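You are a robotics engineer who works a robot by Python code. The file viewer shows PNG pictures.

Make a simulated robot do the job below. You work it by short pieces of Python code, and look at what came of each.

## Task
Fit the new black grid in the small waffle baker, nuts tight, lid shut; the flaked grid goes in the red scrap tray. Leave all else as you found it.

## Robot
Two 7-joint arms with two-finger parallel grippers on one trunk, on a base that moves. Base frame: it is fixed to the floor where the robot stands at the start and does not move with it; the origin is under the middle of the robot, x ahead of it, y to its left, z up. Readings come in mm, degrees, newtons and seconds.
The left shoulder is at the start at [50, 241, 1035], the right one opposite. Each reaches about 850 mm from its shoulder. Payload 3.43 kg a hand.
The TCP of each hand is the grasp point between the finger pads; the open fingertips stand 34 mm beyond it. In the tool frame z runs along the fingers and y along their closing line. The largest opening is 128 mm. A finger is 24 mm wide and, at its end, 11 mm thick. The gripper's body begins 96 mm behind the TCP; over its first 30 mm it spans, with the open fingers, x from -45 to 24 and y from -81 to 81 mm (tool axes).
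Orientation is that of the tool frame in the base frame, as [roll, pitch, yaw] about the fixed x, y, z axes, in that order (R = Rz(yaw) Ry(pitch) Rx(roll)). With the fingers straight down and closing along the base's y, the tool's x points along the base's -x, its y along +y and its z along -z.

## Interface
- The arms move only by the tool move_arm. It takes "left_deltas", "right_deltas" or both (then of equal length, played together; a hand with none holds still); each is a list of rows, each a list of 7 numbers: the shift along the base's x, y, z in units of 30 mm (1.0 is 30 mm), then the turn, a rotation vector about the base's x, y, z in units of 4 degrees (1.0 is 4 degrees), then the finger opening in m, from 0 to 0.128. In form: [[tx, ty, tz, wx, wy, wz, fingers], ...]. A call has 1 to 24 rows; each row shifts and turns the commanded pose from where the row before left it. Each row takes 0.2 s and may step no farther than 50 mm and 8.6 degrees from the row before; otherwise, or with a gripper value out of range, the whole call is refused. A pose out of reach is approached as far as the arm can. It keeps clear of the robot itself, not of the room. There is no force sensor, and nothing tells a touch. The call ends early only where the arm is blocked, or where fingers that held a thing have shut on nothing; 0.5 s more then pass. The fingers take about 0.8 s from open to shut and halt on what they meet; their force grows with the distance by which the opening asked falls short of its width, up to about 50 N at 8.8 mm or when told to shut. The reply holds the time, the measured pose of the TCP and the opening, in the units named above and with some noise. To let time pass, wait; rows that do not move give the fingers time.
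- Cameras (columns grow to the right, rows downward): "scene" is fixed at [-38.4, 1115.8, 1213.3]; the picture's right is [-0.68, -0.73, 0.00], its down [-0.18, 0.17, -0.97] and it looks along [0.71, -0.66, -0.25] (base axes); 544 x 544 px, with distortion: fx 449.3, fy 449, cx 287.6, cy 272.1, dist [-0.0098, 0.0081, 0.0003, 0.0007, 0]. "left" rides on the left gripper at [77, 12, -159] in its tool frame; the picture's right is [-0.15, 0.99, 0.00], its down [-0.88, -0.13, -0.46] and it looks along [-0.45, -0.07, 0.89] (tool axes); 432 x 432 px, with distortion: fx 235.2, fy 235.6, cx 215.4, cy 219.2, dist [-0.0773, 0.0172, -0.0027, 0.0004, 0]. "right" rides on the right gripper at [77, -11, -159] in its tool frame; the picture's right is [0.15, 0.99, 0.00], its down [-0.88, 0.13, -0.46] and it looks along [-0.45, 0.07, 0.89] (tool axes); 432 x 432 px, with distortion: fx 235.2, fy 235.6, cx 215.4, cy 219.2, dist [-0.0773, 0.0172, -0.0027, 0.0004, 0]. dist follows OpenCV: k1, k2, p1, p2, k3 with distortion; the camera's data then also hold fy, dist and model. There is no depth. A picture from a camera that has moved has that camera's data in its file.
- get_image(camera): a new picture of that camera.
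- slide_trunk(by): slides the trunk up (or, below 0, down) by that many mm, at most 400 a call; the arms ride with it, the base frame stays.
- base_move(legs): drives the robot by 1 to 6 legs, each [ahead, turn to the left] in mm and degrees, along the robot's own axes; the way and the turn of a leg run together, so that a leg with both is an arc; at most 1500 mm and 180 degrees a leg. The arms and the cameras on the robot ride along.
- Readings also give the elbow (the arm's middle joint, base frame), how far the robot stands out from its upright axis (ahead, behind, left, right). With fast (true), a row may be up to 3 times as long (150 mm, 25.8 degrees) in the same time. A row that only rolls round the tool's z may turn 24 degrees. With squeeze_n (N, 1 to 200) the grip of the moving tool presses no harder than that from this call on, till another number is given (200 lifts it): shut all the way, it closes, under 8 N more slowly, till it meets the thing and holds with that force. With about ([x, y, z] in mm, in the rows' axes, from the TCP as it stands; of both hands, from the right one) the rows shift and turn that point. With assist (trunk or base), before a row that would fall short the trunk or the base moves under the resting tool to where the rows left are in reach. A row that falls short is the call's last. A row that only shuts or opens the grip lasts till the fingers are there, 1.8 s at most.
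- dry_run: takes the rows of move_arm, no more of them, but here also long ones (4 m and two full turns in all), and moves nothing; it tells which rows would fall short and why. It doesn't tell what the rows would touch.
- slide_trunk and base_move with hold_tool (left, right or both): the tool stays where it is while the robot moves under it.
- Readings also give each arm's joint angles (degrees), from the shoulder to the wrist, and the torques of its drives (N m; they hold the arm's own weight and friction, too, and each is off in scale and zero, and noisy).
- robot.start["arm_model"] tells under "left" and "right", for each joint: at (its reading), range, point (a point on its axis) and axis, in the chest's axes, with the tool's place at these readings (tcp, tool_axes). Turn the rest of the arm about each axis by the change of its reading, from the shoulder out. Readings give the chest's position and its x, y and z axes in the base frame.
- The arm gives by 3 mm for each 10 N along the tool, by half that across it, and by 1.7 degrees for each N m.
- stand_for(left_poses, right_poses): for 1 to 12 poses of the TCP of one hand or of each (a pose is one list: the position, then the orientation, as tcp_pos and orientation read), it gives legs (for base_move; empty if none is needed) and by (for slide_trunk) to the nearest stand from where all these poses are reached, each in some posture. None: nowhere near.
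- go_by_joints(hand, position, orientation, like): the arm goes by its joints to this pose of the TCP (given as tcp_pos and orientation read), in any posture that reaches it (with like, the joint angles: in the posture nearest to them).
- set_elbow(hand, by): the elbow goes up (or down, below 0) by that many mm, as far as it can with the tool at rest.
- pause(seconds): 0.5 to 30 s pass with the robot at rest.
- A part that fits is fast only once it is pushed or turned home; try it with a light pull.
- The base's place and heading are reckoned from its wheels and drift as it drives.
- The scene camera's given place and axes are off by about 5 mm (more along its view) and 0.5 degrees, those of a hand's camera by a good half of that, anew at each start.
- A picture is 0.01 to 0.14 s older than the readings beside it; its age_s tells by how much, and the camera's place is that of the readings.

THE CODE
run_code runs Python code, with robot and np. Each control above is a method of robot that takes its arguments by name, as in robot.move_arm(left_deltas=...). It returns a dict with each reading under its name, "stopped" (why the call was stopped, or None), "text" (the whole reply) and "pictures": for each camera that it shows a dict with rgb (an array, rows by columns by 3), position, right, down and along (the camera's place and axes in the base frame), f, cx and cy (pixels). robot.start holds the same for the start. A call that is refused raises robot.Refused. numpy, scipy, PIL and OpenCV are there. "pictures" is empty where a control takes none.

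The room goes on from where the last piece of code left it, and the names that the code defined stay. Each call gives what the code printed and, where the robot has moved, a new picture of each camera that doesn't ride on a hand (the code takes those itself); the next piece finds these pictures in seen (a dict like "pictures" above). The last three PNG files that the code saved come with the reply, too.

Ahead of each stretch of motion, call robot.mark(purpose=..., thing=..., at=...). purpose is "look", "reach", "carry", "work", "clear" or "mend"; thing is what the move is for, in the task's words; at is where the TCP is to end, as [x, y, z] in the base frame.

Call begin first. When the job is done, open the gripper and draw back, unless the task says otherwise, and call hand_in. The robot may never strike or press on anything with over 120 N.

Request:
begin()

```text
The code runs in /workdir/runs/start0.
clock: 0.0
left_tcp_pos: [326.2, 464.3, 1039.9]
left_orientation: [179.9, 0.1, -179.9]
left_grip_width: 128.2
left_joint angles: [10.3, 119.2, 10.0, 98.4, 122.6, -104.6, 12.6]
left_joint torques: [4.37, 10.0, 3.77, -1.78, 0.05, 0.06, -0.2]
left_elbow: [42.7, 510.5, 1188.6]
right_tcp_pos: [369.9, 44.8, 1093.3]
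right_orientation: [180.0, 0.0, 180.0]
right_grip_width: 128.2
right_joint angles: [119.5, -0.8, -70.7, 71.0, -65.6, 115.2, -97.6]
right_joint torques: [12.23, 3.51, 4.97, -2.13, 0.1, 0.16, -0.02]
right_elbow: [313.6, -216.8, 1192.9]
trunk travel left (down, up): [-206.0, 195.0]
robot x, y, heading: [-1.3, -1.5, -0.1]
stands out: [415.0, 280.0, 577.0, 297.0]
chest position: [0.1, -0.6, 1033.7]
chest axes: [[1.0, 0.0, 0.0], [0.0, 1.0, 0.0], [0.0, 0.0, 1.0]]
at 0 s; pictures: scene
```

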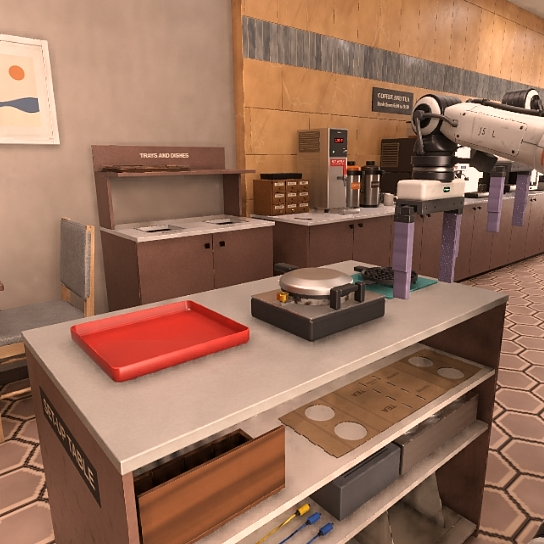

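```python
from PIL import Image
import cv2, json
print(robot.start.keys())
print(robot.start['arm_model'])
for c in ['scene','left','right']:
    r=robot.get_image(camera=c)
    p=r['pictures'][c]
    print(c,{k:v for k,v in p.items() if k!='rgb'})
    globals()['p0_'+c]=p
    im=Image.fromarray(p['rgb'])
    if c=='scene':
        im=im.crop((230,230,460,370)).resize((1380,840),Image.LANCZOS)
    else:
        im=im.resize((1080,1080),Image.LANCZOS)
    im.save(c+'.png')
```

```text
dict_keys(['stopped', 'text', 'clock', 'left_tcp_pos', 'left_orientation', 'left_grip_width', 'left_joint angles', 'left_joint torques', 'left_elbow', 'right_tcp_pos', 'right_orientation', 'right_grip_width', 'right_joint angles', 'right_joint torques', 'right_elbow', 'trunk travel left (down, up)', 'robot x, y, heading', 'stands out', 'chest position', 'chest axes', 'pictures', 'arm_model'])
{'left': {'at': [10.33, 119.19, 10.03, 98.39, 122.58, -104.59, 12.65], 'range': [[-66.0, 170.0], [-23.0, 147.0], [-147.0, 147.0], [2.0, 144.0], [-164.0, 164.0], [-115.0, 115.0], [-172.0, 172.0]], 'point': [[50.0, 176.7, 0.0], [50.0, 241.1, 0.0], [41.9, 322.3, 44.6], [41.7, 510.1, 155.3], [133.4, 506.8, 190.0], [326.0, 463.7, 241.5], [326.1, 463.8, 186.5]], 'axis': [[0.0, -1.0, 0.0], [0.9838, 0.0, 0.1793], [0.0875, -0.873, -0.4799], [0.3254, 0.4803, -0.8145], [-0.9442, 0.2113, -0.2526], [-0.218, -0.9759, -0.0015], [-0.0011, -0.0013, 1.0]], 'slides': [False, False, False, False, False, False, False], 'tcp': [326.3, 464.0, 5.5], 'tool_axes': [[-1.0, -0.0009, -0.0011], [-0.0009, 1.0, 0.0013], [0.0011, 0.0013, -1.0]]}, 'right': {'at': [119.46, -0.81, -70.7, 70.99, -65.63, 115.16, -97.56], 'range': [[-66.0, 170.0], [-23.0, 147.0], [-147.0, 147.0], [2.0, 144.0], [-164.0, 164.0], [-115.0, 115.0], [-172.0, 172.0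]], 'point': [[50.0, -176.8, 0.0], [50.0, -241.2, 0.0], [131.0, -239.8, 45.7], [316.4, -217.9, 158.1], [345.4, -137.7, 206.4], [369.7, 45.3, 293.4], [369.7, 45.3, 238.4]], 'axis': [[0.0, -1.0, 0.0], [0.4918, 0.0, -0.8707], [0.8706, 0.0142, 0.4917], [-0.4601, -0.3305, 0.8241], [0.119, 0.8968, 0.4261], [-0.9913, 0.1315, 0.0001], [0.0001, 0.001, -1.0]], 'slides': [False, False, False, False, False, False, False], 'tcp': [369.7, 45.5, 57.4], 'tool_axes': [[-1.0, -0.0001, -0.0001], [-0.0001, 1.0, 0.001], [0.0001, 0.001, -1.0]]}}
scene {'position': array([ -38.4, 1115.8, 1213.3]), 'right': array([-0.6844, -0.7291,  0.    ]), 'down': array([-0.1802,  0.1691, -0.969 ]), 'along': array([ 0.7065, -0.6632, -0.2471]), 'f': 449.3, 'cx': 287.6, 'cy': 272.1, 'fy': 449.0, 'dist': array([-0.0098,  0.0081,  0.0003,  0.0007,  0.    ]), 'model': 'radial', 'age_s': 0.132}
left {'position': array([ 248.4,  475.2, 1199.1]), 'right': array([0.144 , 0.9896, 0.0023]), 'down': array([ 0.8803, -0.1292,  0.4565]), 'along': array([ 0.4521, -0.0637, -0.8897]), 'f': 235.2, 'cx': 215.4, 'cy': 219.2, 'fy': 235.6, 'dist': array([-0.0773,  0.0172, -0.0027,  0.0004,  0.    ]), 'model': 'radial', 'age_s': 0.115}
right {'position': array([ 291.6,   35.3, 1251.2]), 'right': array([-1.460e-01,  9.893e-01,  7.000e-04]), 'down': array([0.8802, 0.1295, 0.4565]), 'along': array([ 0.4516,  0.0673, -0.8897]), 'f': 235.2, 'cx': 215.4, 'cy': 219.2, 'fy': 235.6, 'dist': array([-0.0773,  0.0172, -0.0027,  0.0004,  0.    ]), 'model': 'radial', 'age_s': 0.12}
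at 0 s; pictures: scene.png, left.png, right.png
```

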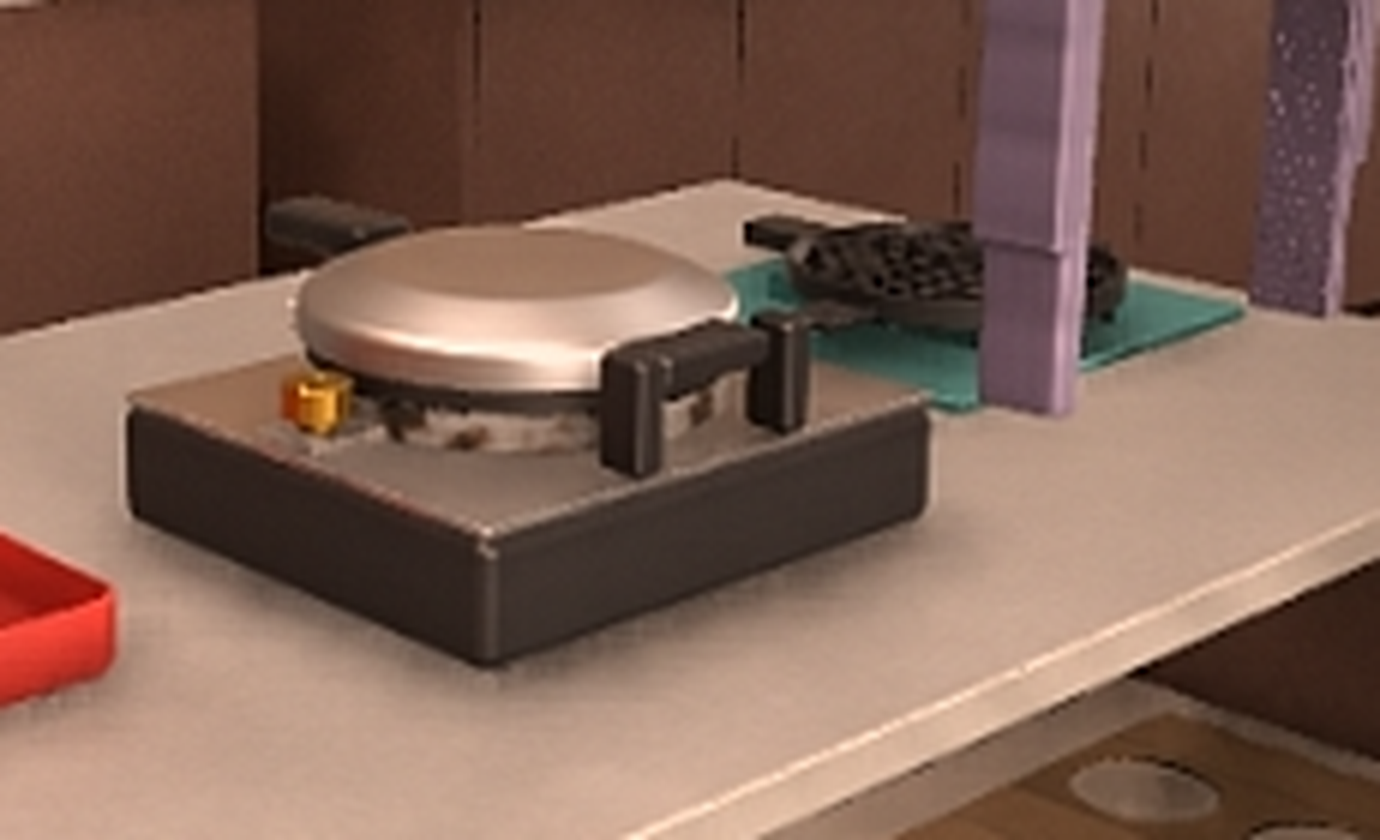

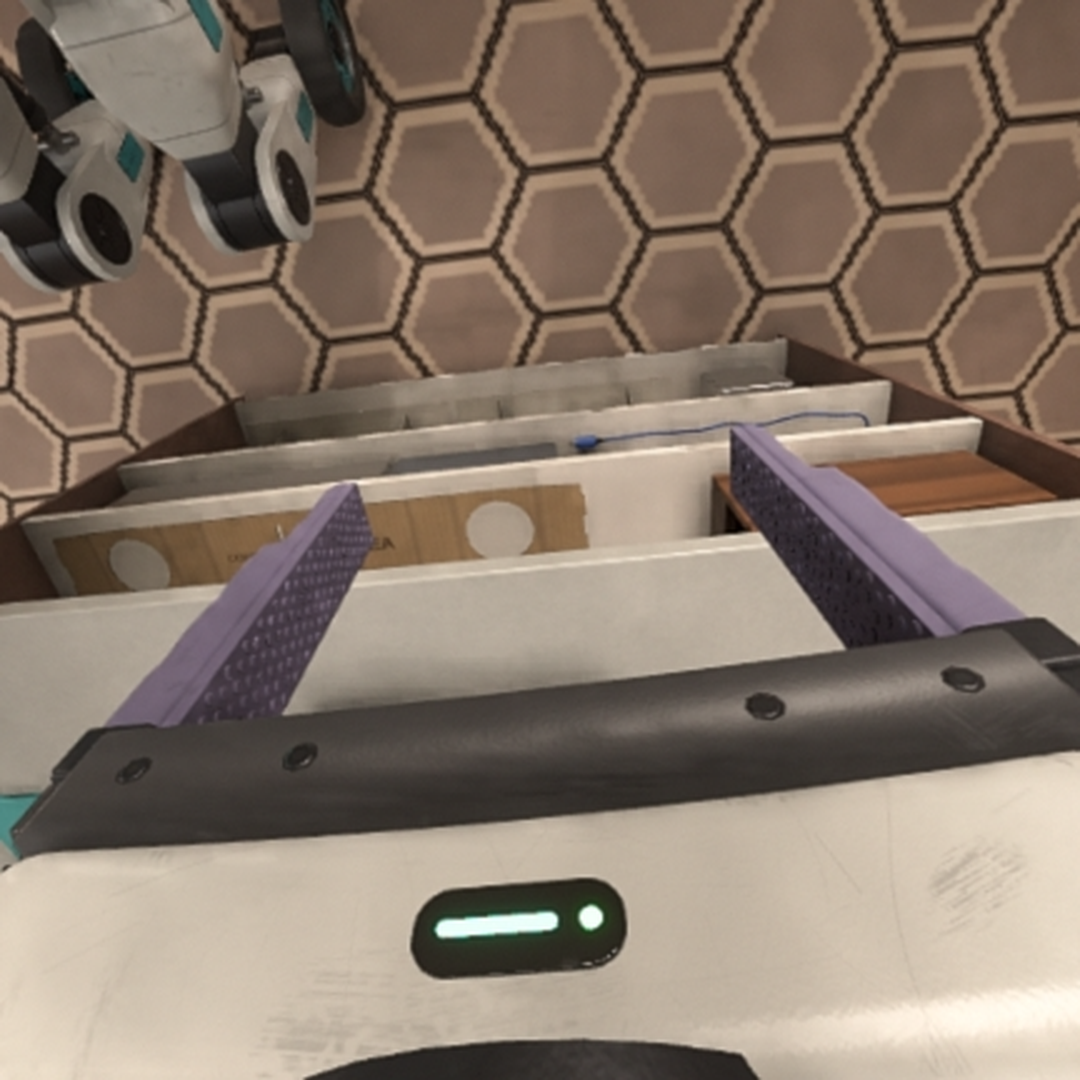

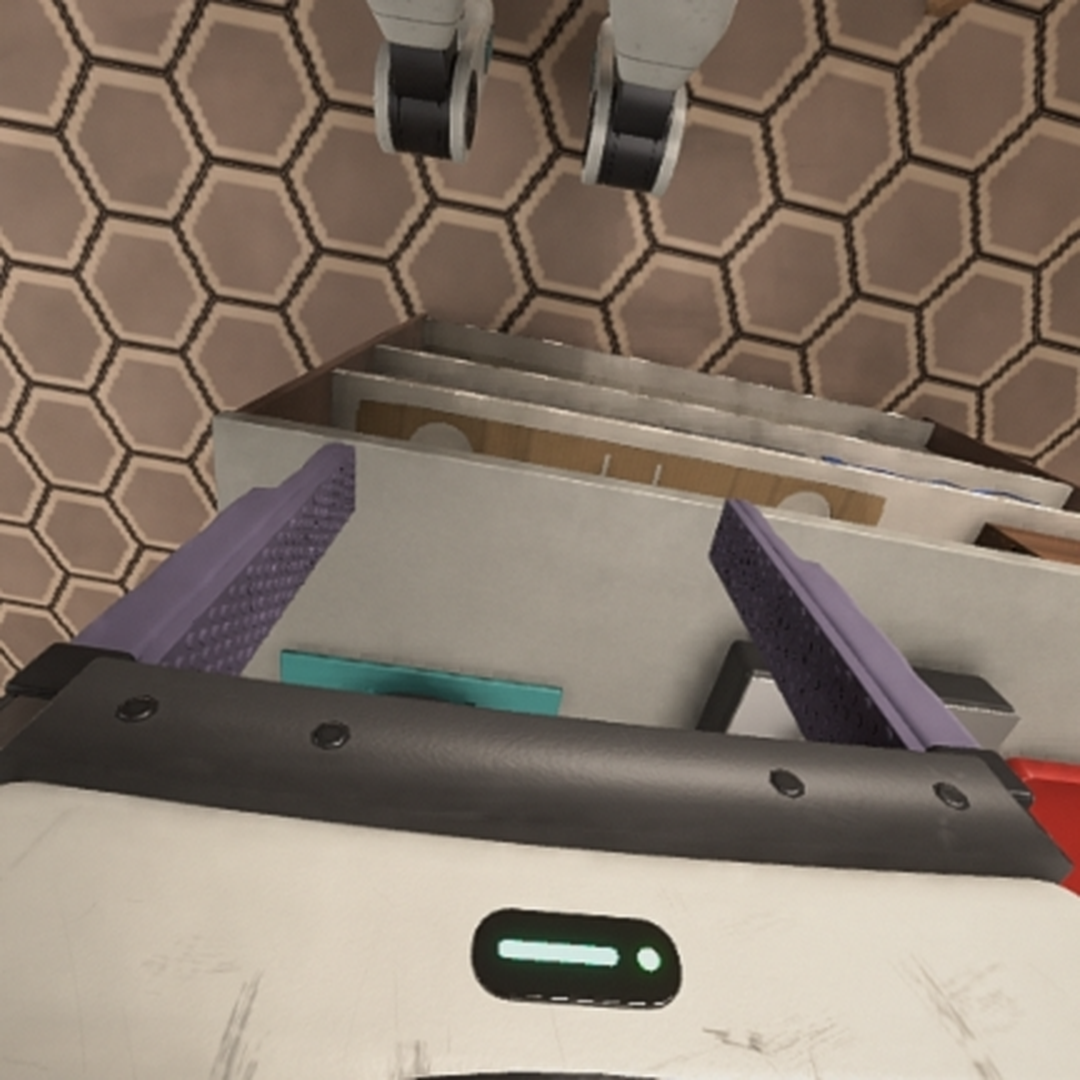

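```python
from scipy.spatial.transform import Rotation as Rot
def K(p): return np.array([[p['f'],0,p['cx']],[0,p.get('fy',p['f']),p['cy']],[0,0,1.]])
def ray(p,uv):
    n=cv2.undistortPoints(np.array([[uv]],float),K(p),np.array(p['dist'],float))[0,0]
    d=n[0]*p['right']+n[1]*p['down']+p['along']
    return np.array(p['position'],float),d/np.linalg.norm(d)
def onz(p,uv,z):
    o,d=ray(p,uv); return o+d*(z-o[2])/d[2]
def proj(p,X):
    X=np.atleast_2d(np.array(X,float))-p['position']
    C=np.stack([X@p['right'],X@p['down'],X@p['along']],1)
    return cv2.projectPoints(C,np.zeros(3),np.zeros(3),K(p),np.array(p['dist'],float))[0][:,0]
def tri(obs):
    A=np.zeros((3,3));b=np.zeros(3)
    R=[ray(p,uv) for p,uv in obs]
    for o,d in R:
        M=np.eye(3)-np.outer(d,d);A+=M;b+=M@o
    X=np.linalg.solve(A,b)
    return X,[np.linalg.norm(np.cross(X-o,d)) for o,d in R]
def crop(p,box,s,name,pts=None,gamma=1.0):
    a=p['rgb']
    if gamma!=1: a=(255*(a/255.)**gamma).astype(np.uint8)
    im=Image.fromarray(a).crop(box)
    im=im.resize((int(im.width*s),int(im.height*s)),Image.BICUBIC)
    a=np.array(im)
    if pts is not None:
        for u,v in proj(p,pts):
            cv2.circle(a,(int((u+.5-box[0])*s),int((v+.5-box[1])*s)),2,(0,255,0),-1)
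    Image.fromarray(a).save(name)
def uncrop(box,s,uv): return (box[0]+uv[0]/s-.5,box[1]+uv[1]/s-.5)
np.set_printoptions(precision=1,suppress=True)
S=p0_scene
print(tri([(S,(508,294.5)),(p0_right,(215/2.5,417/2.5))]))
b=(230,230,460,370)
print('mat',tri([(S,uncrop(b,6,(1245,305))),(p0_right,(282/2.5,652/2.5))]))
print('mat2',tri([(S,uncrop(b,6,(965,405))),(p0_right,(562/2.5,689/2.5))]))
print('baker top FL',tri([(S,uncrop(b,6,(487,540))),(p0_right,(1017/2.5,716/2.5))]))
print('baker top FR',tri([(S,uncrop(b,6,(930,398))),(p0_right,(752/2.5,673/2.5))]))
print('baker bot FR',tri([(S,uncrop(b,6,(925,515))),(p0_right,(733/2.5,642/2.5))]))
crop(S,(0,230,544,544),2.5,'s.png')
```

```text
(array([ 428.6, -183.7,  834.5]), [np.float64(3.03708332568351), np.float64(3.0370833256835015)])
mat (array([ 626. , -139.6,  846.5]), [np.float64(3.2006864014459184), np.float64(3.2006864014461067)])
mat2 (array([629.4, 106. , 845.2]), [np.float64(3.7157039924166617), np.float64(3.715703992416607)])
baker top FL (array([568.2, 485.1, 893.8]), [np.float64(4.935907608817019), np.float64(4.935907608817229)])
baker top FR (array([555. , 242. , 893.3]), [np.float64(2.125760936515328), np.float64(2.1257609365152073)])
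baker bot FR (array([557.4, 241.2, 845. ]), [np.float64(4.901254673853952), np.float64(4.901254673854067)])
at 0 s; pictures: s.png
```

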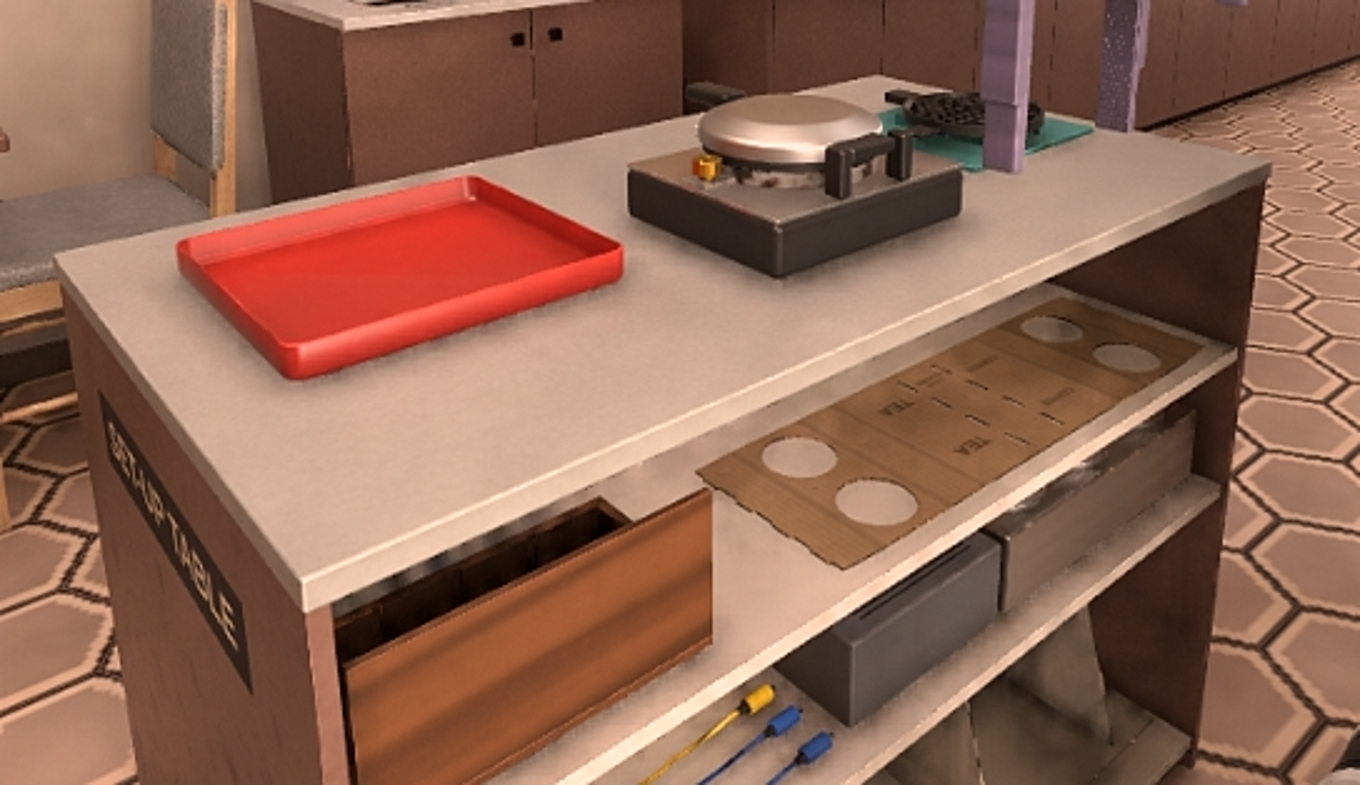

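```python
b2=(0,230,544,544)
for n,uv,z in [('table FL',(303,582),840),('table FR',(1271,163),840),('table BL',(54,257),840),('table BR',(875,75),840),
 ('tray FL bot',(296,379),840),('tray FR bot',(622,278),840),('tray FL',(290,347),865),('tray FR',(622,247),865),('tray BR',(472,177),865),('tray BL',(178,243),865)]:
    print(n,onz(S,uncrop(b2,2.5,uv),z))
for n,uv,z in [('b FL bot',(487,665),840),('b BL bot',(130,515),840),('b FR bot',(927,515),840),('b FL',(487,540),893),('b BL',(128,400),893),('b FR',(930,398),893),
 ('nut',(318,435),900),('nut top',(315,378),920),('post L',(635,475),893),('post R',(785,432),893),('lid top',(520,262),960),('handle',(285,205),950),('grid',(955,260),870),('tab',(775,222),870)]:
    print(n,onz(S,uncrop(b,6,uv),z))
imgs=[robot.get_image(camera='scene')['pictures']['scene']['rgb'].astype(float) for i in range(8)]
Sm=dict(S);Sm['rgb']=np.mean(imgs,0).astype(np.uint8)
crop(Sm,(245,250,385,345),10,'s.png',gamma=0.7)
crop(Sm,(340,250,450,310),12,'s2.png',gamma=0.6)
```

```text
table FL [463.3 934.6 840. ]
table FR [ 417.8 -161.7  840. ]
table BL [1039.7  911.6  840. ]
table BR [1009.5 -188.6  840. ]
tray FL bot [674.4 848.2 840. ]
tray FR bot [659.5 574.  840. ]
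tray FL [673.9 850.2 865. ]
tray FR [664.8 569.1 865. ]
tray BR [919.  560.2 865. ]
tray BL [930.6 839.6 865. ]
b FL bot [571.2 476.9 840. ]
b BL bot [778.2 471.3 840. ]
b FR bot [556.3 234.8 840. ]
b FL [559.6 489.9 893. ]
b BL [768.  479.1 893. ]
b FR [551.5 244.5 893. ]
nut [667.6 468.7 900. ]
nut top [673.7 464.5 920. ]
post L [569.9 401.6 893. ]
post R [563.9 321.5 893. ]
lid top [634.5 395.6 960. ]
handle [796.7 369.1 950. ]
grid [724.  -25.8 870. ]
tab [838.8 -24.5 870. ]
at 0 s; pictures: s.png, s2.png
```

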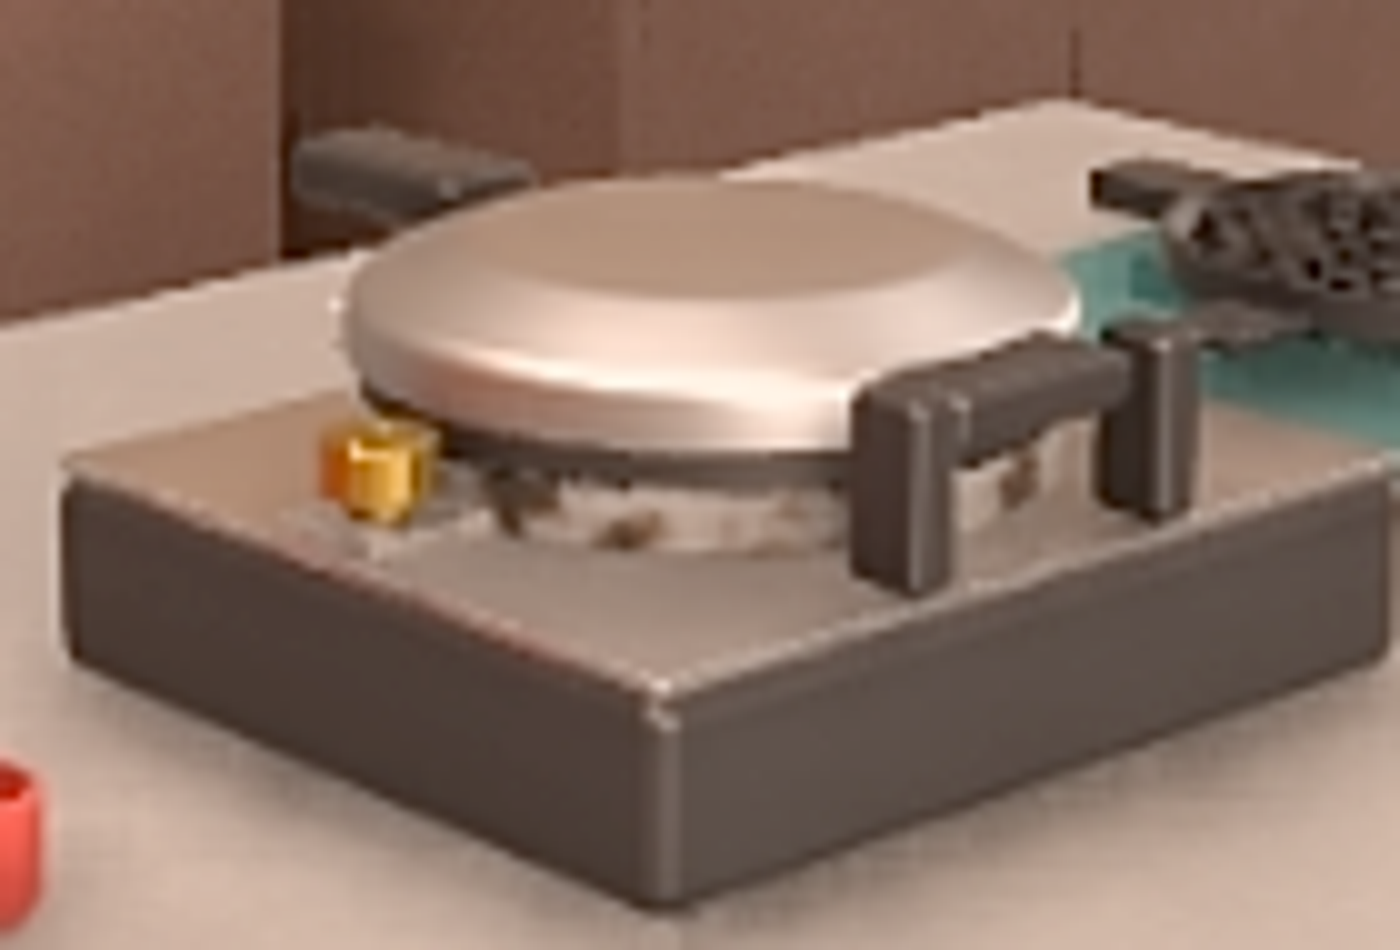

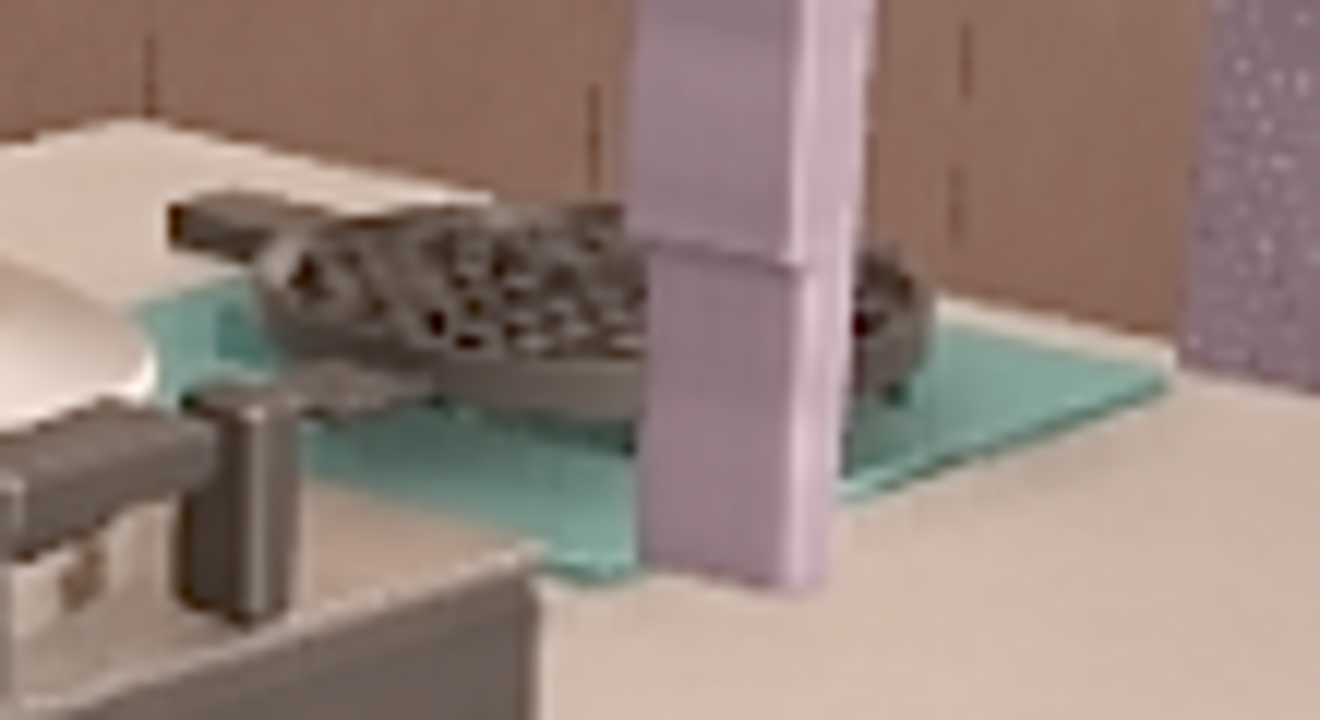

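```python
for n,uv,z in [('station top FL',(137,238),900),('station top FR',(274,223),900),('chair seat',(20,335),460),('chair back',(90,226),860),('chair leg',(3,442),0),('counter base',(470,279),0),('counter base',(543,252),0),('counter top',(308,222),900)]:
    print(n,onz(S,uv,z))
for n,uv,z in [('wheel',(345/2.5,122/2.5),100),('knee',(250/2.5,245/2.5),400),]:
    print(n,onz(p0_left,uv,z))
print(tri([(p0_left,(255/2.5,245/2.5)),(p0_right,(630/2.5,190/2.5))]))
print(robot.stand_for(left_poses=[[667,465,935,180,0,180],[662,255,935,180,0,180]]))
print(robot.stand_for(left_poses=[[667,465,935,180,0,180],[662,255,935,180,0,180],[790,355,935,180,0,180]]))
print(robot.stand_for(right_poses=[[830,-25,885,180,0,180]]))
crop(Sm,(0,100,544,544),2.5,'s.png')
```

```text
station top FL [1678.5  336.4  900. ]
station top FR [1620.  -348.7  900. ]
chair seat [2105.1  715.6  460. ]
chair back [2424.3  254.6  860. ]
chair leg [2079.6  849.     0. ]
counter base [ 1933.5 -3315.6     0. ]
counter base [ 1899.4 -5355.6     0. ]
counter top [1529.8 -496.7  900. ]
wheel [ 17.2 202.3 100. ]
knee [185.9 124.  400. ]
(array([197.3, 137.8, 415.7]), [np.float64(9.100401907652897), np.float64(9.100401907652914)])
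{'stopped': None, 'text': 'legs: [[0.0, 45.0], [106.1, 0.0], [0.0, -75.0]]\nby: 0.0', 'legs': [[0.0, 45.0], [106.1, 0.0], [0.0, -75.0]], 'by': 0.0, 'pictures': {}}
{'stopped': None, 'text': 'legs: [[0.0, 56.3], [270.4, 0.0], [0.0, -86.3]]\nby: 100.0', 'legs': [[0.0, 56.3], [270.4, 0.0], [0.0, -86.3]], 'by': 100.0, 'pictures': {}}
{'stopped': None, 'text': 'legs: [[0.0, 56.3], [270.4, 0.0], [0.0, 3.7]]\nby: 0.0', 'legs': [[0.0, 56.3], [270.4, 0.0], [0.0, 3.7]], 'by': 0.0, 'pictures': {}}
at 0 s; pictures: scene, s.png
```

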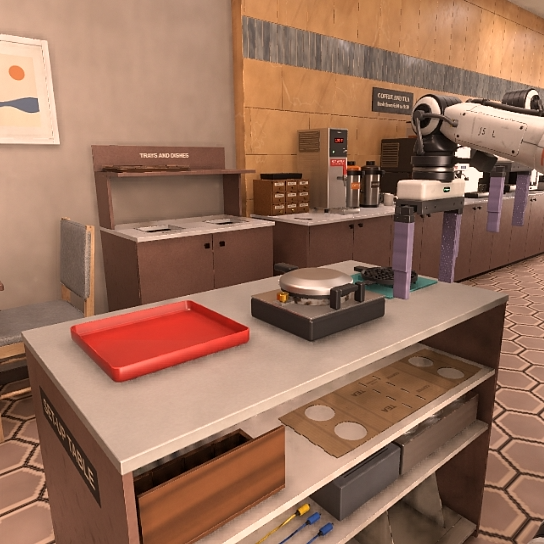

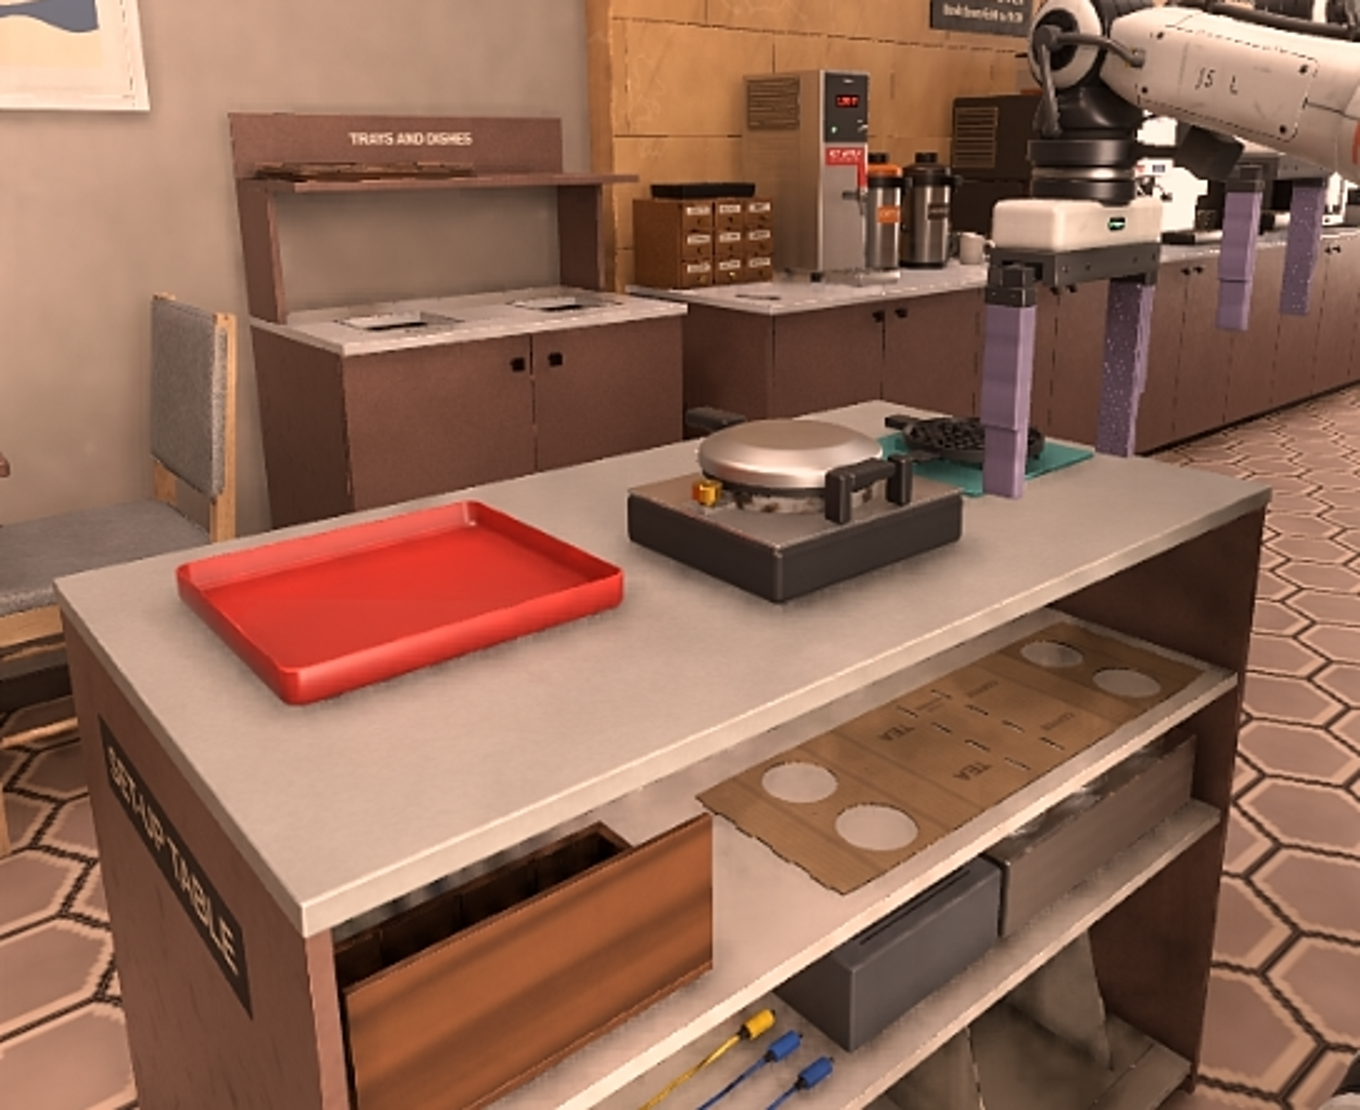

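```python
print(onz(p0_right,(945/2.5,10/2.5),0),onz(p0_left,(431,0),0),onz(p0_left,(215,0),0),onz(p0_left,(431,150),0))
AM=robot.start['arm_model']
def fk(side,q):
    m=AM[side];R=np.eye(3);t=np.zeros(3);pts=[]
    for i in range(7):
        a=np.array(m['axis'][i]);a=a/np.linalg.norm(a);p=np.array(m['point'][i])
        pts.append(R@p+t)
        Ri=Rot.from_rotvec(a*np.radians(q[i]-m['at'][i])).as_matrix()
        t=R@(p-Ri@p)+t;R=R@Ri
    return R@np.array(m['tcp'])+t,R@np.array(m['tool_axes']).T,np.array(pts)
for s in ['left','right']:
    print(fk(s,[0,0,0,2,0,0,0]))
    for e in [2,10,20,30,40,60,90,144]:
        P=fk(s,[0,0,0,e,0,0,0])[2];print(e,np.linalg.norm(P[5]-P[1]))
crop(p0_right,(100,0,432,140),4,'r.png');crop(p0_left,(0,0,200,140),5,'l.png')
```

```text
[-194.6  668.7    0. ] [  -9.3 1411.2    0. ] [-120.   529.6   -0. ] [ 621.5 1571.4    0. ]
(array([  68.7,  241.1, -846.5]), array([[-1.,  0.,  0.],
       [ 0.,  1.,  0.],
       [-0.,  0., -1.]]), array([[  50. ,  176.7,    0. ],
       [  50. ,  241.1,    0. ],
       [  50. ,  241.1,  -93. ],
       [  70. ,  241.1, -310.1],
       [  53.4,  241.1, -406.8],
       [  60.4,  241.1, -610.6],
       [  62.4,  241.2, -665.6]]))
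2 610.7014562982451
10 611.2622970895015
20 607.7777170286632
30 599.6688607847534
40 586.9974945298766
60 548.3873665892555
90 459.75029797630435
144 226.784859679194
(array([  68.6, -241.1, -846.4]), array([[-1.,  0.,  0.],
       [ 0.,  1.,  0.],
       [-0.,  0., -1.]]), array([[  50. , -176.8,    0. ],
       [  50. , -241.2,    0. ],
       [  50. , -241.1,  -93. ],
       [  69.9, -241.2, -310. ],
       [  53.3, -241.2, -406.6],
       [  60.3, -241.1, -610.6],
       [  62.3, -241.1, -665.5]]))
2 610.647633668455
10 611.2065765285573
20 607.7199868447128
30 599.609537839895
40 586.9370068935735
60 548.3258589857676
90 459.69051474302864
144 226.73644664713044
at 0 s; pictures: r.png, l.png
```

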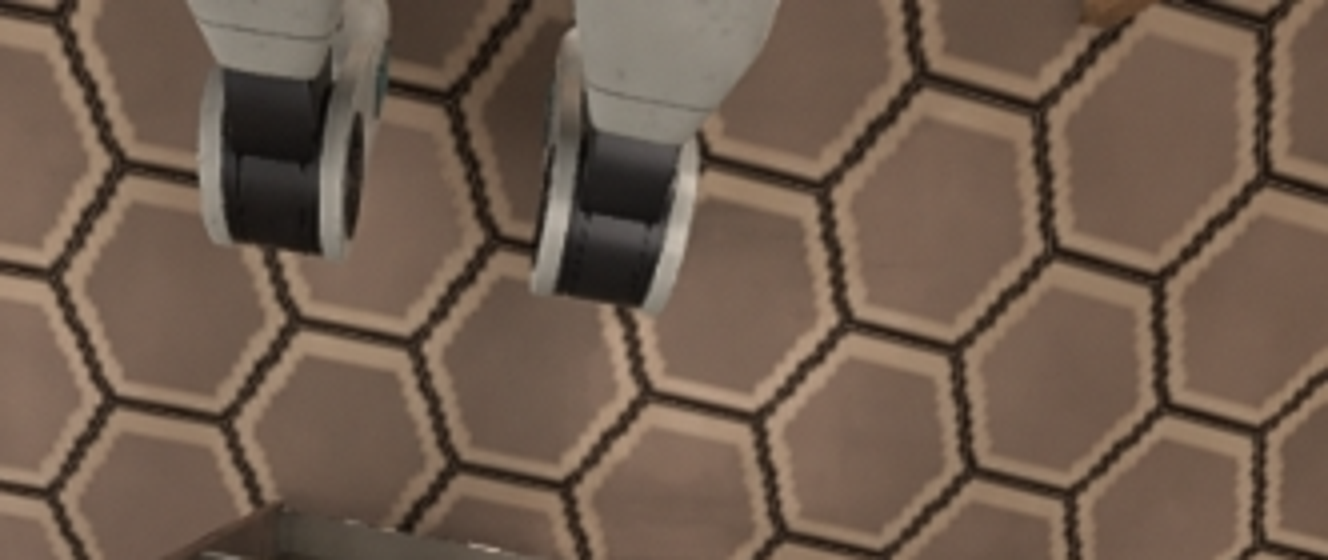

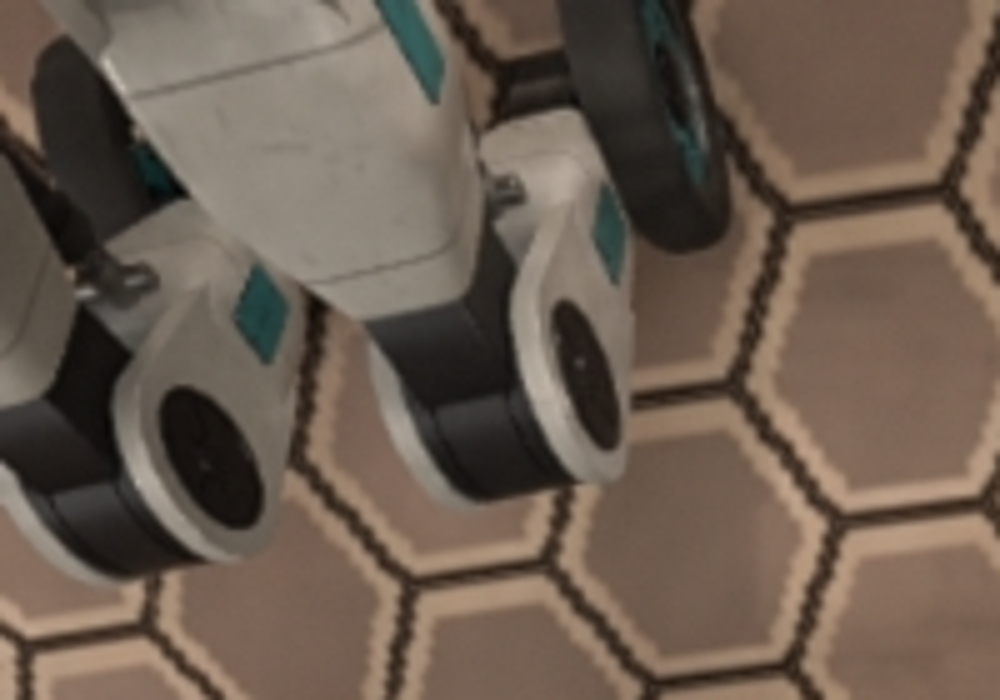

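```python
def show(r):
    for k in ['stopped','clock','left_tcp_pos','left_orientation','left_grip_width','right_tcp_pos','right_orientation','right_grip_width','left_joint angles','right_joint angles','left_joint torques','right_joint torques','left_elbow','right_elbow','robot x, y, heading','chest position']:
        if k in r: print(k,r[k])
def pic(c,n=4):
    rs=[robot.get_image(camera=c) for i in range(n)]
    ps=[r['pictures'][c] for r in rs]
    p=dict(ps[-1]);p['rgb']=np.mean([q['rgb'].astype(float) for q in ps],0).round().astype(np.uint8)
    for k in ['position','right','down','along']: p[k]=np.mean([q[k] for q in ps],0)
    p['reading']=rs[-1]
    return p
robot.mark(purpose='reach',thing='waffle baker lid',at=[585,380,1193])
r=robot.slide_trunk(by=100)
r=robot.base_move(legs=[[0,30]]);show(r);print(r['stands out'])
pl=pic('left',1);crop(pl,(0,0,432,432),2,'l.png')
pr=pic('right',1);crop(pr,(0,0,432,432),2,'r.png')
```

```text
stopped None
clock 4.0
left_tcp_pos [55.0, 564.4, 1140.0]
left_orientation [179.9, 0.1, -150.4]
left_grip_width 128.2
right_tcp_pos [299.3, 221.8, 1192.2]
right_orientation [179.9, 0.0, -150.5]
right_grip_width 128.2
left_joint angles [10.4, 119.2, 9.8, 98.5, 122.6, -104.5, 12.6]
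right_joint angles [119.3, -0.8, -70.5, 71.1, -65.8, 115.3, -97.5]
left_joint torques [5.02, 9.6, 3.58, -1.59, -0.04, 0.06, -0.2]
right_joint torques [12.48, 3.28, 4.91, -2.27, -0.01, 0.16, 0.03]
left_elbow [-215.9, 463.5, 1292.2]
right_elbow [384.7, -32.4, 1292.6]
robot x, y, heading [-3.3, -2.3, 29.5]
chest position [-0.8, -0.4, 1135.5]
[415.0, 280.0, 577.0, 296.0]
at 4 s; pictures: scene, l.png, r.png
```

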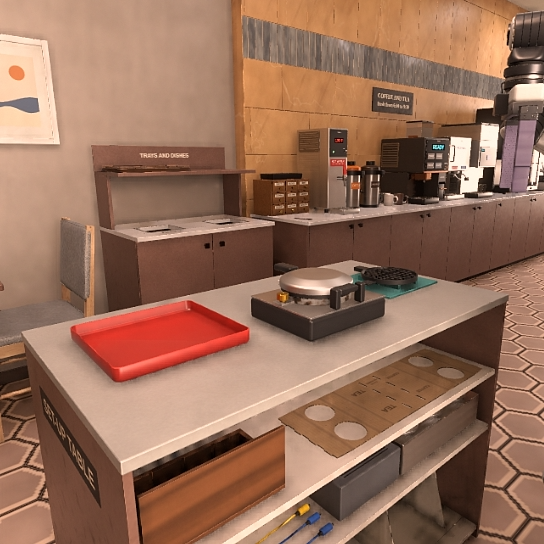

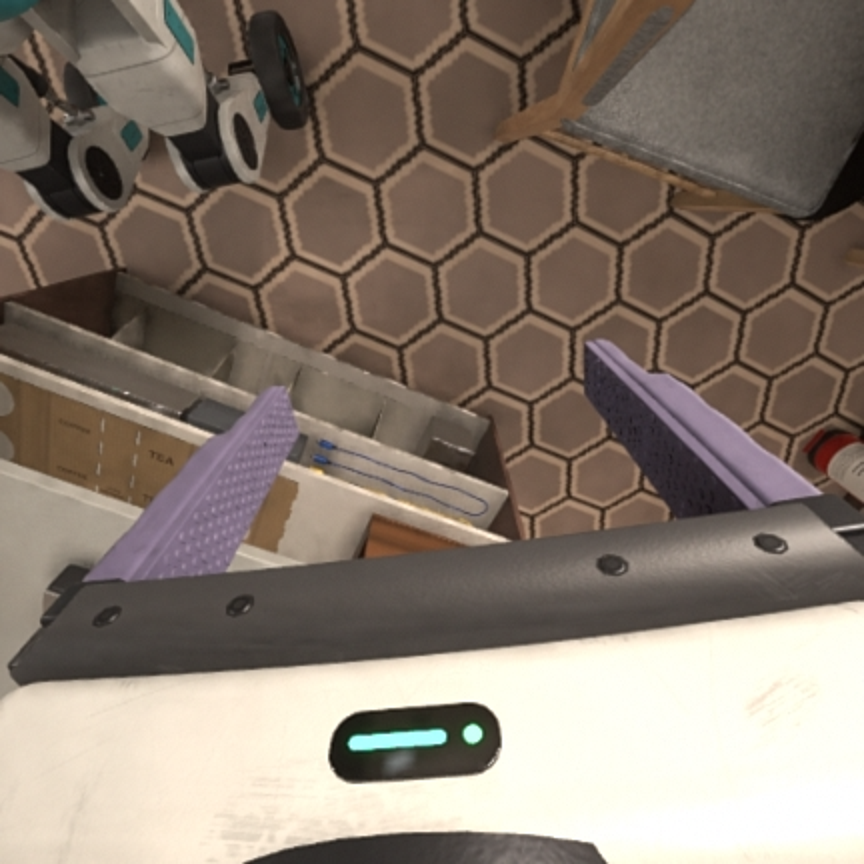

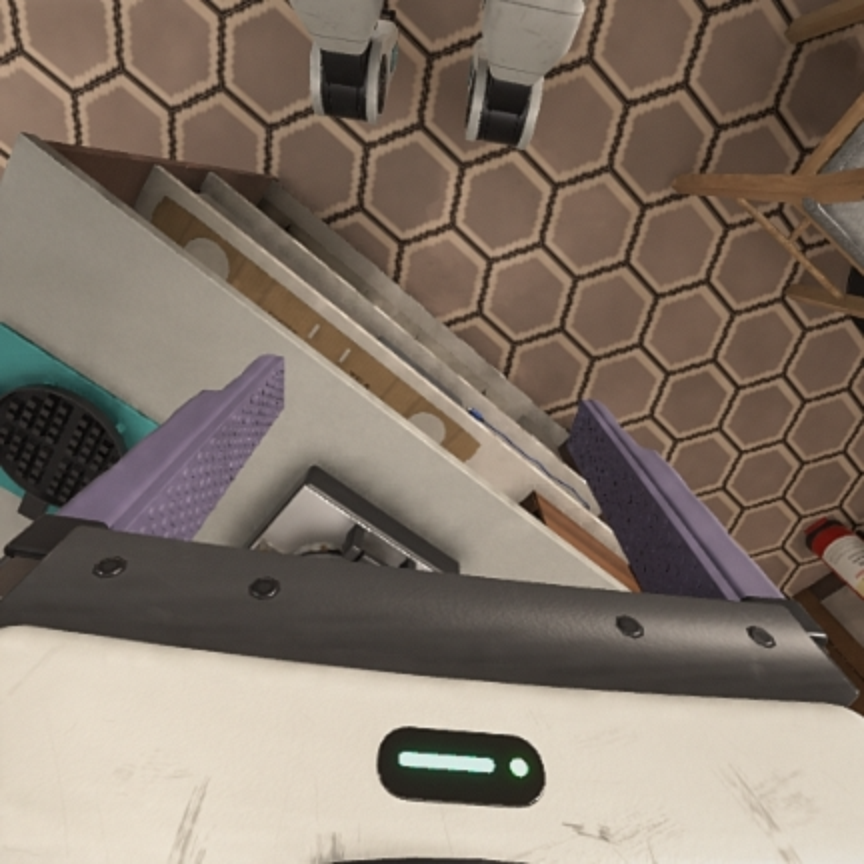

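```python
Rb=Rot.from_euler('z',29.5,degrees=True).as_matrix()
X=tri([(pl,(258/2,181/2)),(pr,(527/2,149/2))]);print('knee outer',X,Rb.T@X[0])
X=tri([(pl,(125/2,210/2)),(pr,(375/2,122/2))]);print('r knee inner',X,Rb.T@X[0])
print('wheel',Rb.T@onz(pl,(295/2,128/2),90))
print('table foot',onz(pl,(125/2,270/2),0),onz(pl,(492/2,416/2),0),onz(pr,(277/2,177/2),0))
print('table top edge',onz(pr,(22/2,133/2),840),onz(pr,(440/2,455/2),840),onz(pr,(630/2,590/2),840))
print('chair',tri([(pl,(498/2,135/2)),(pr,(675/2,184/2))]))
crop(pr,(0,150,100,280),8,'r.png',gamma=.6)
S1=pic('scene',8)
crop(S1,(340,250,450,310),12,'s2.png',gamma=0.6)
```

```text
knee outer (array([ 61.2, 253.9, 399.8]), [np.float64(6.672719224731314), np.float64(6.672719224731358)]) [178.3 190.8 399.8]
r knee inner (array([193.2,  14.5, 363.5]), [np.float64(4.3916637921154), np.float64(4.391663792115401)]) [175.3 -82.5 363.5]
wheel [ 55.6 203.9  90. ]
table foot [ 422.6 -176.9    0. ] [463.4 925.1   0. ] [ 434.  -171.3    0. ]
table top edge [ 426.7 -177.4  840. ] [454.4 359.1 840. ] [461.2 729.  840. ]
chair (array([-203.6,  644.1,   -7.6]), [np.float64(11.416822775146892), np.float64(11.416822775146962)])
at 4 s; pictures: r.png, s2.png
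```

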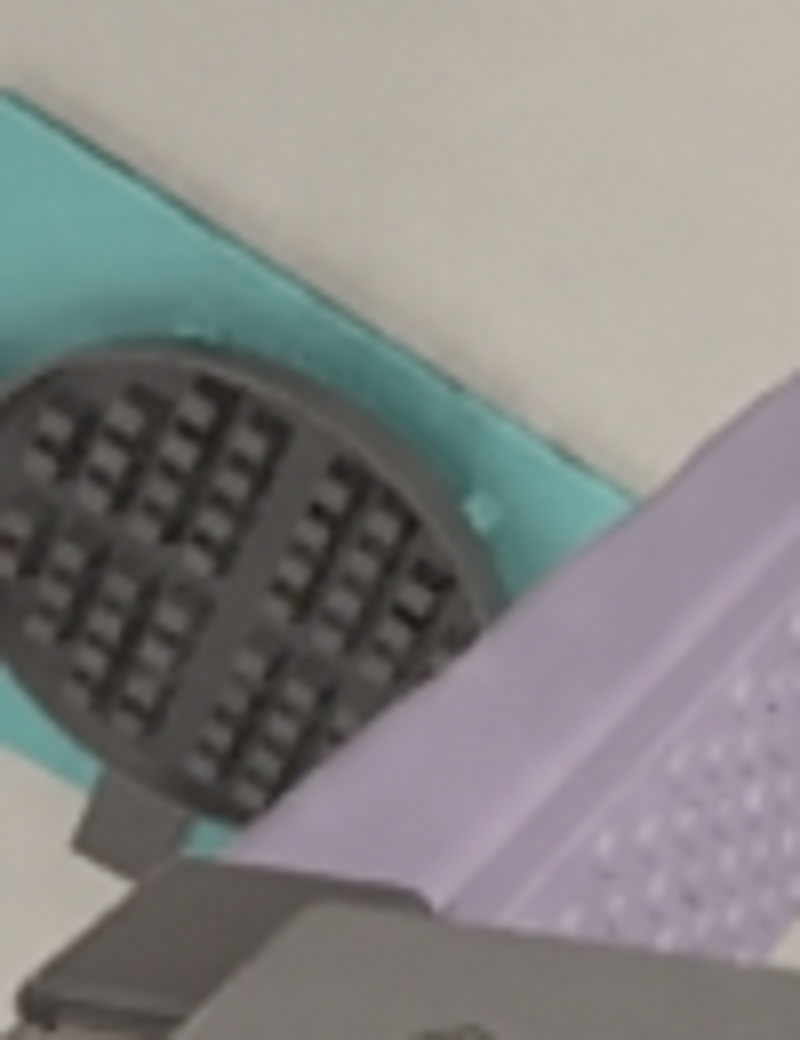

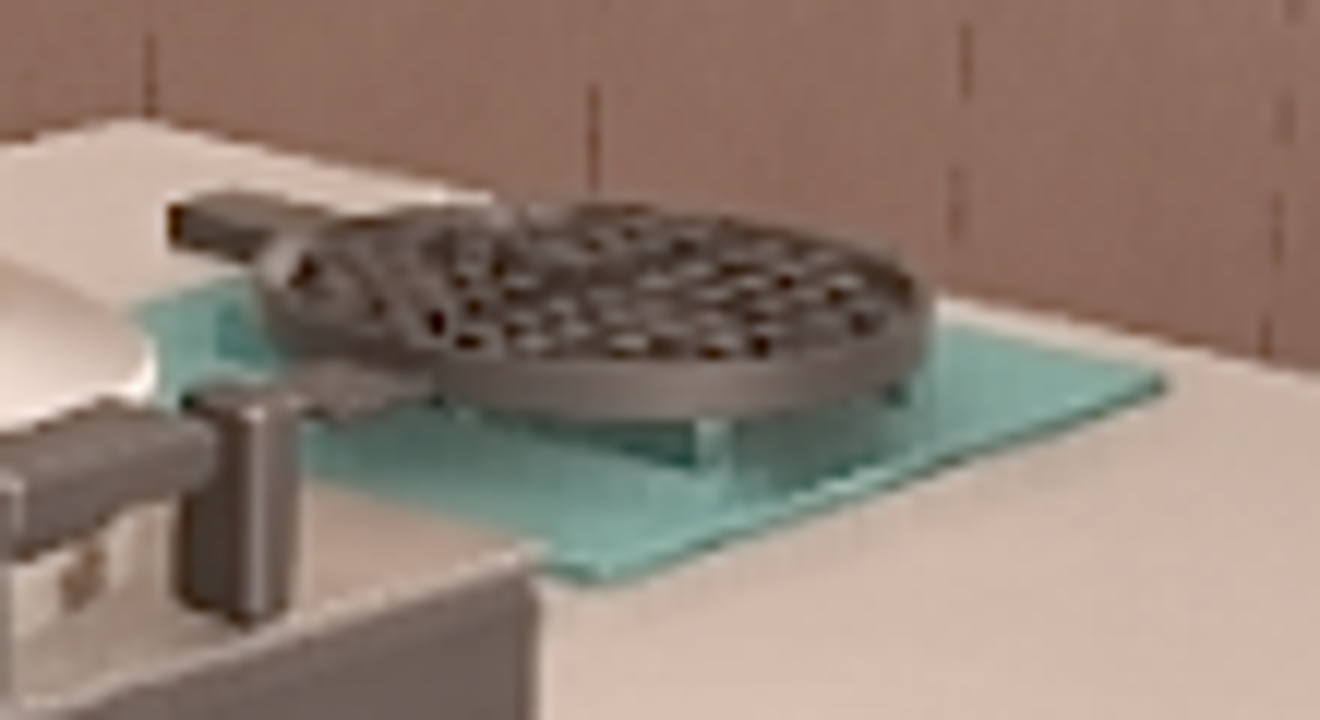

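```python
r=robot.base_move(legs=[[0,39.5],[312,0],[115,-71]]);show(r);print(r['stands out'])
pl2=pic('left');crop(pl2,(0,0,432,432),2,'l.png')
pr2=pic('right');crop(pr2,(0,0,432,432),2.5,'r.png')
```

```text
stopped stopped in leg 3: the robot was blocked (the scanner: something stands in the base's way); the commanded pose is now the measured one
clock 14.6
left_tcp_pos [367.6, 877.9, 1141.5]
left_orientation [179.9, 0.1, -164.5]
left_grip_width 128.2
right_tcp_pos [521.4, 486.7, 1192.9]
right_orientation [179.8, 0.0, -164.5]
right_grip_width 128.2
left_joint angles [10.5, 119.2, 9.8, 98.5, 122.6, -104.6, 12.6]
right_joint angles [119.3, -0.8, -70.5, 71.1, -65.8, 115.3, -97.5]
left_joint torques [4.34, 10.21, 3.5, -1.87, 0.04, 0.09, -0.21]
right_joint torques [12.1, 3.68, 4.81, -1.95, 0.08, 0.1, 0.02]
left_elbow [79.4, 845.7, 1290.3]
right_elbow [541.1, 219.0, 1290.5]
robot x, y, heading [177.8, 342.4, 15.5]
chest position [176.7, 343.2, 1134.1]
[415.0, 280.0, 577.0, 297.0]
at 15 s; pictures: scene, l.png, r.png
```

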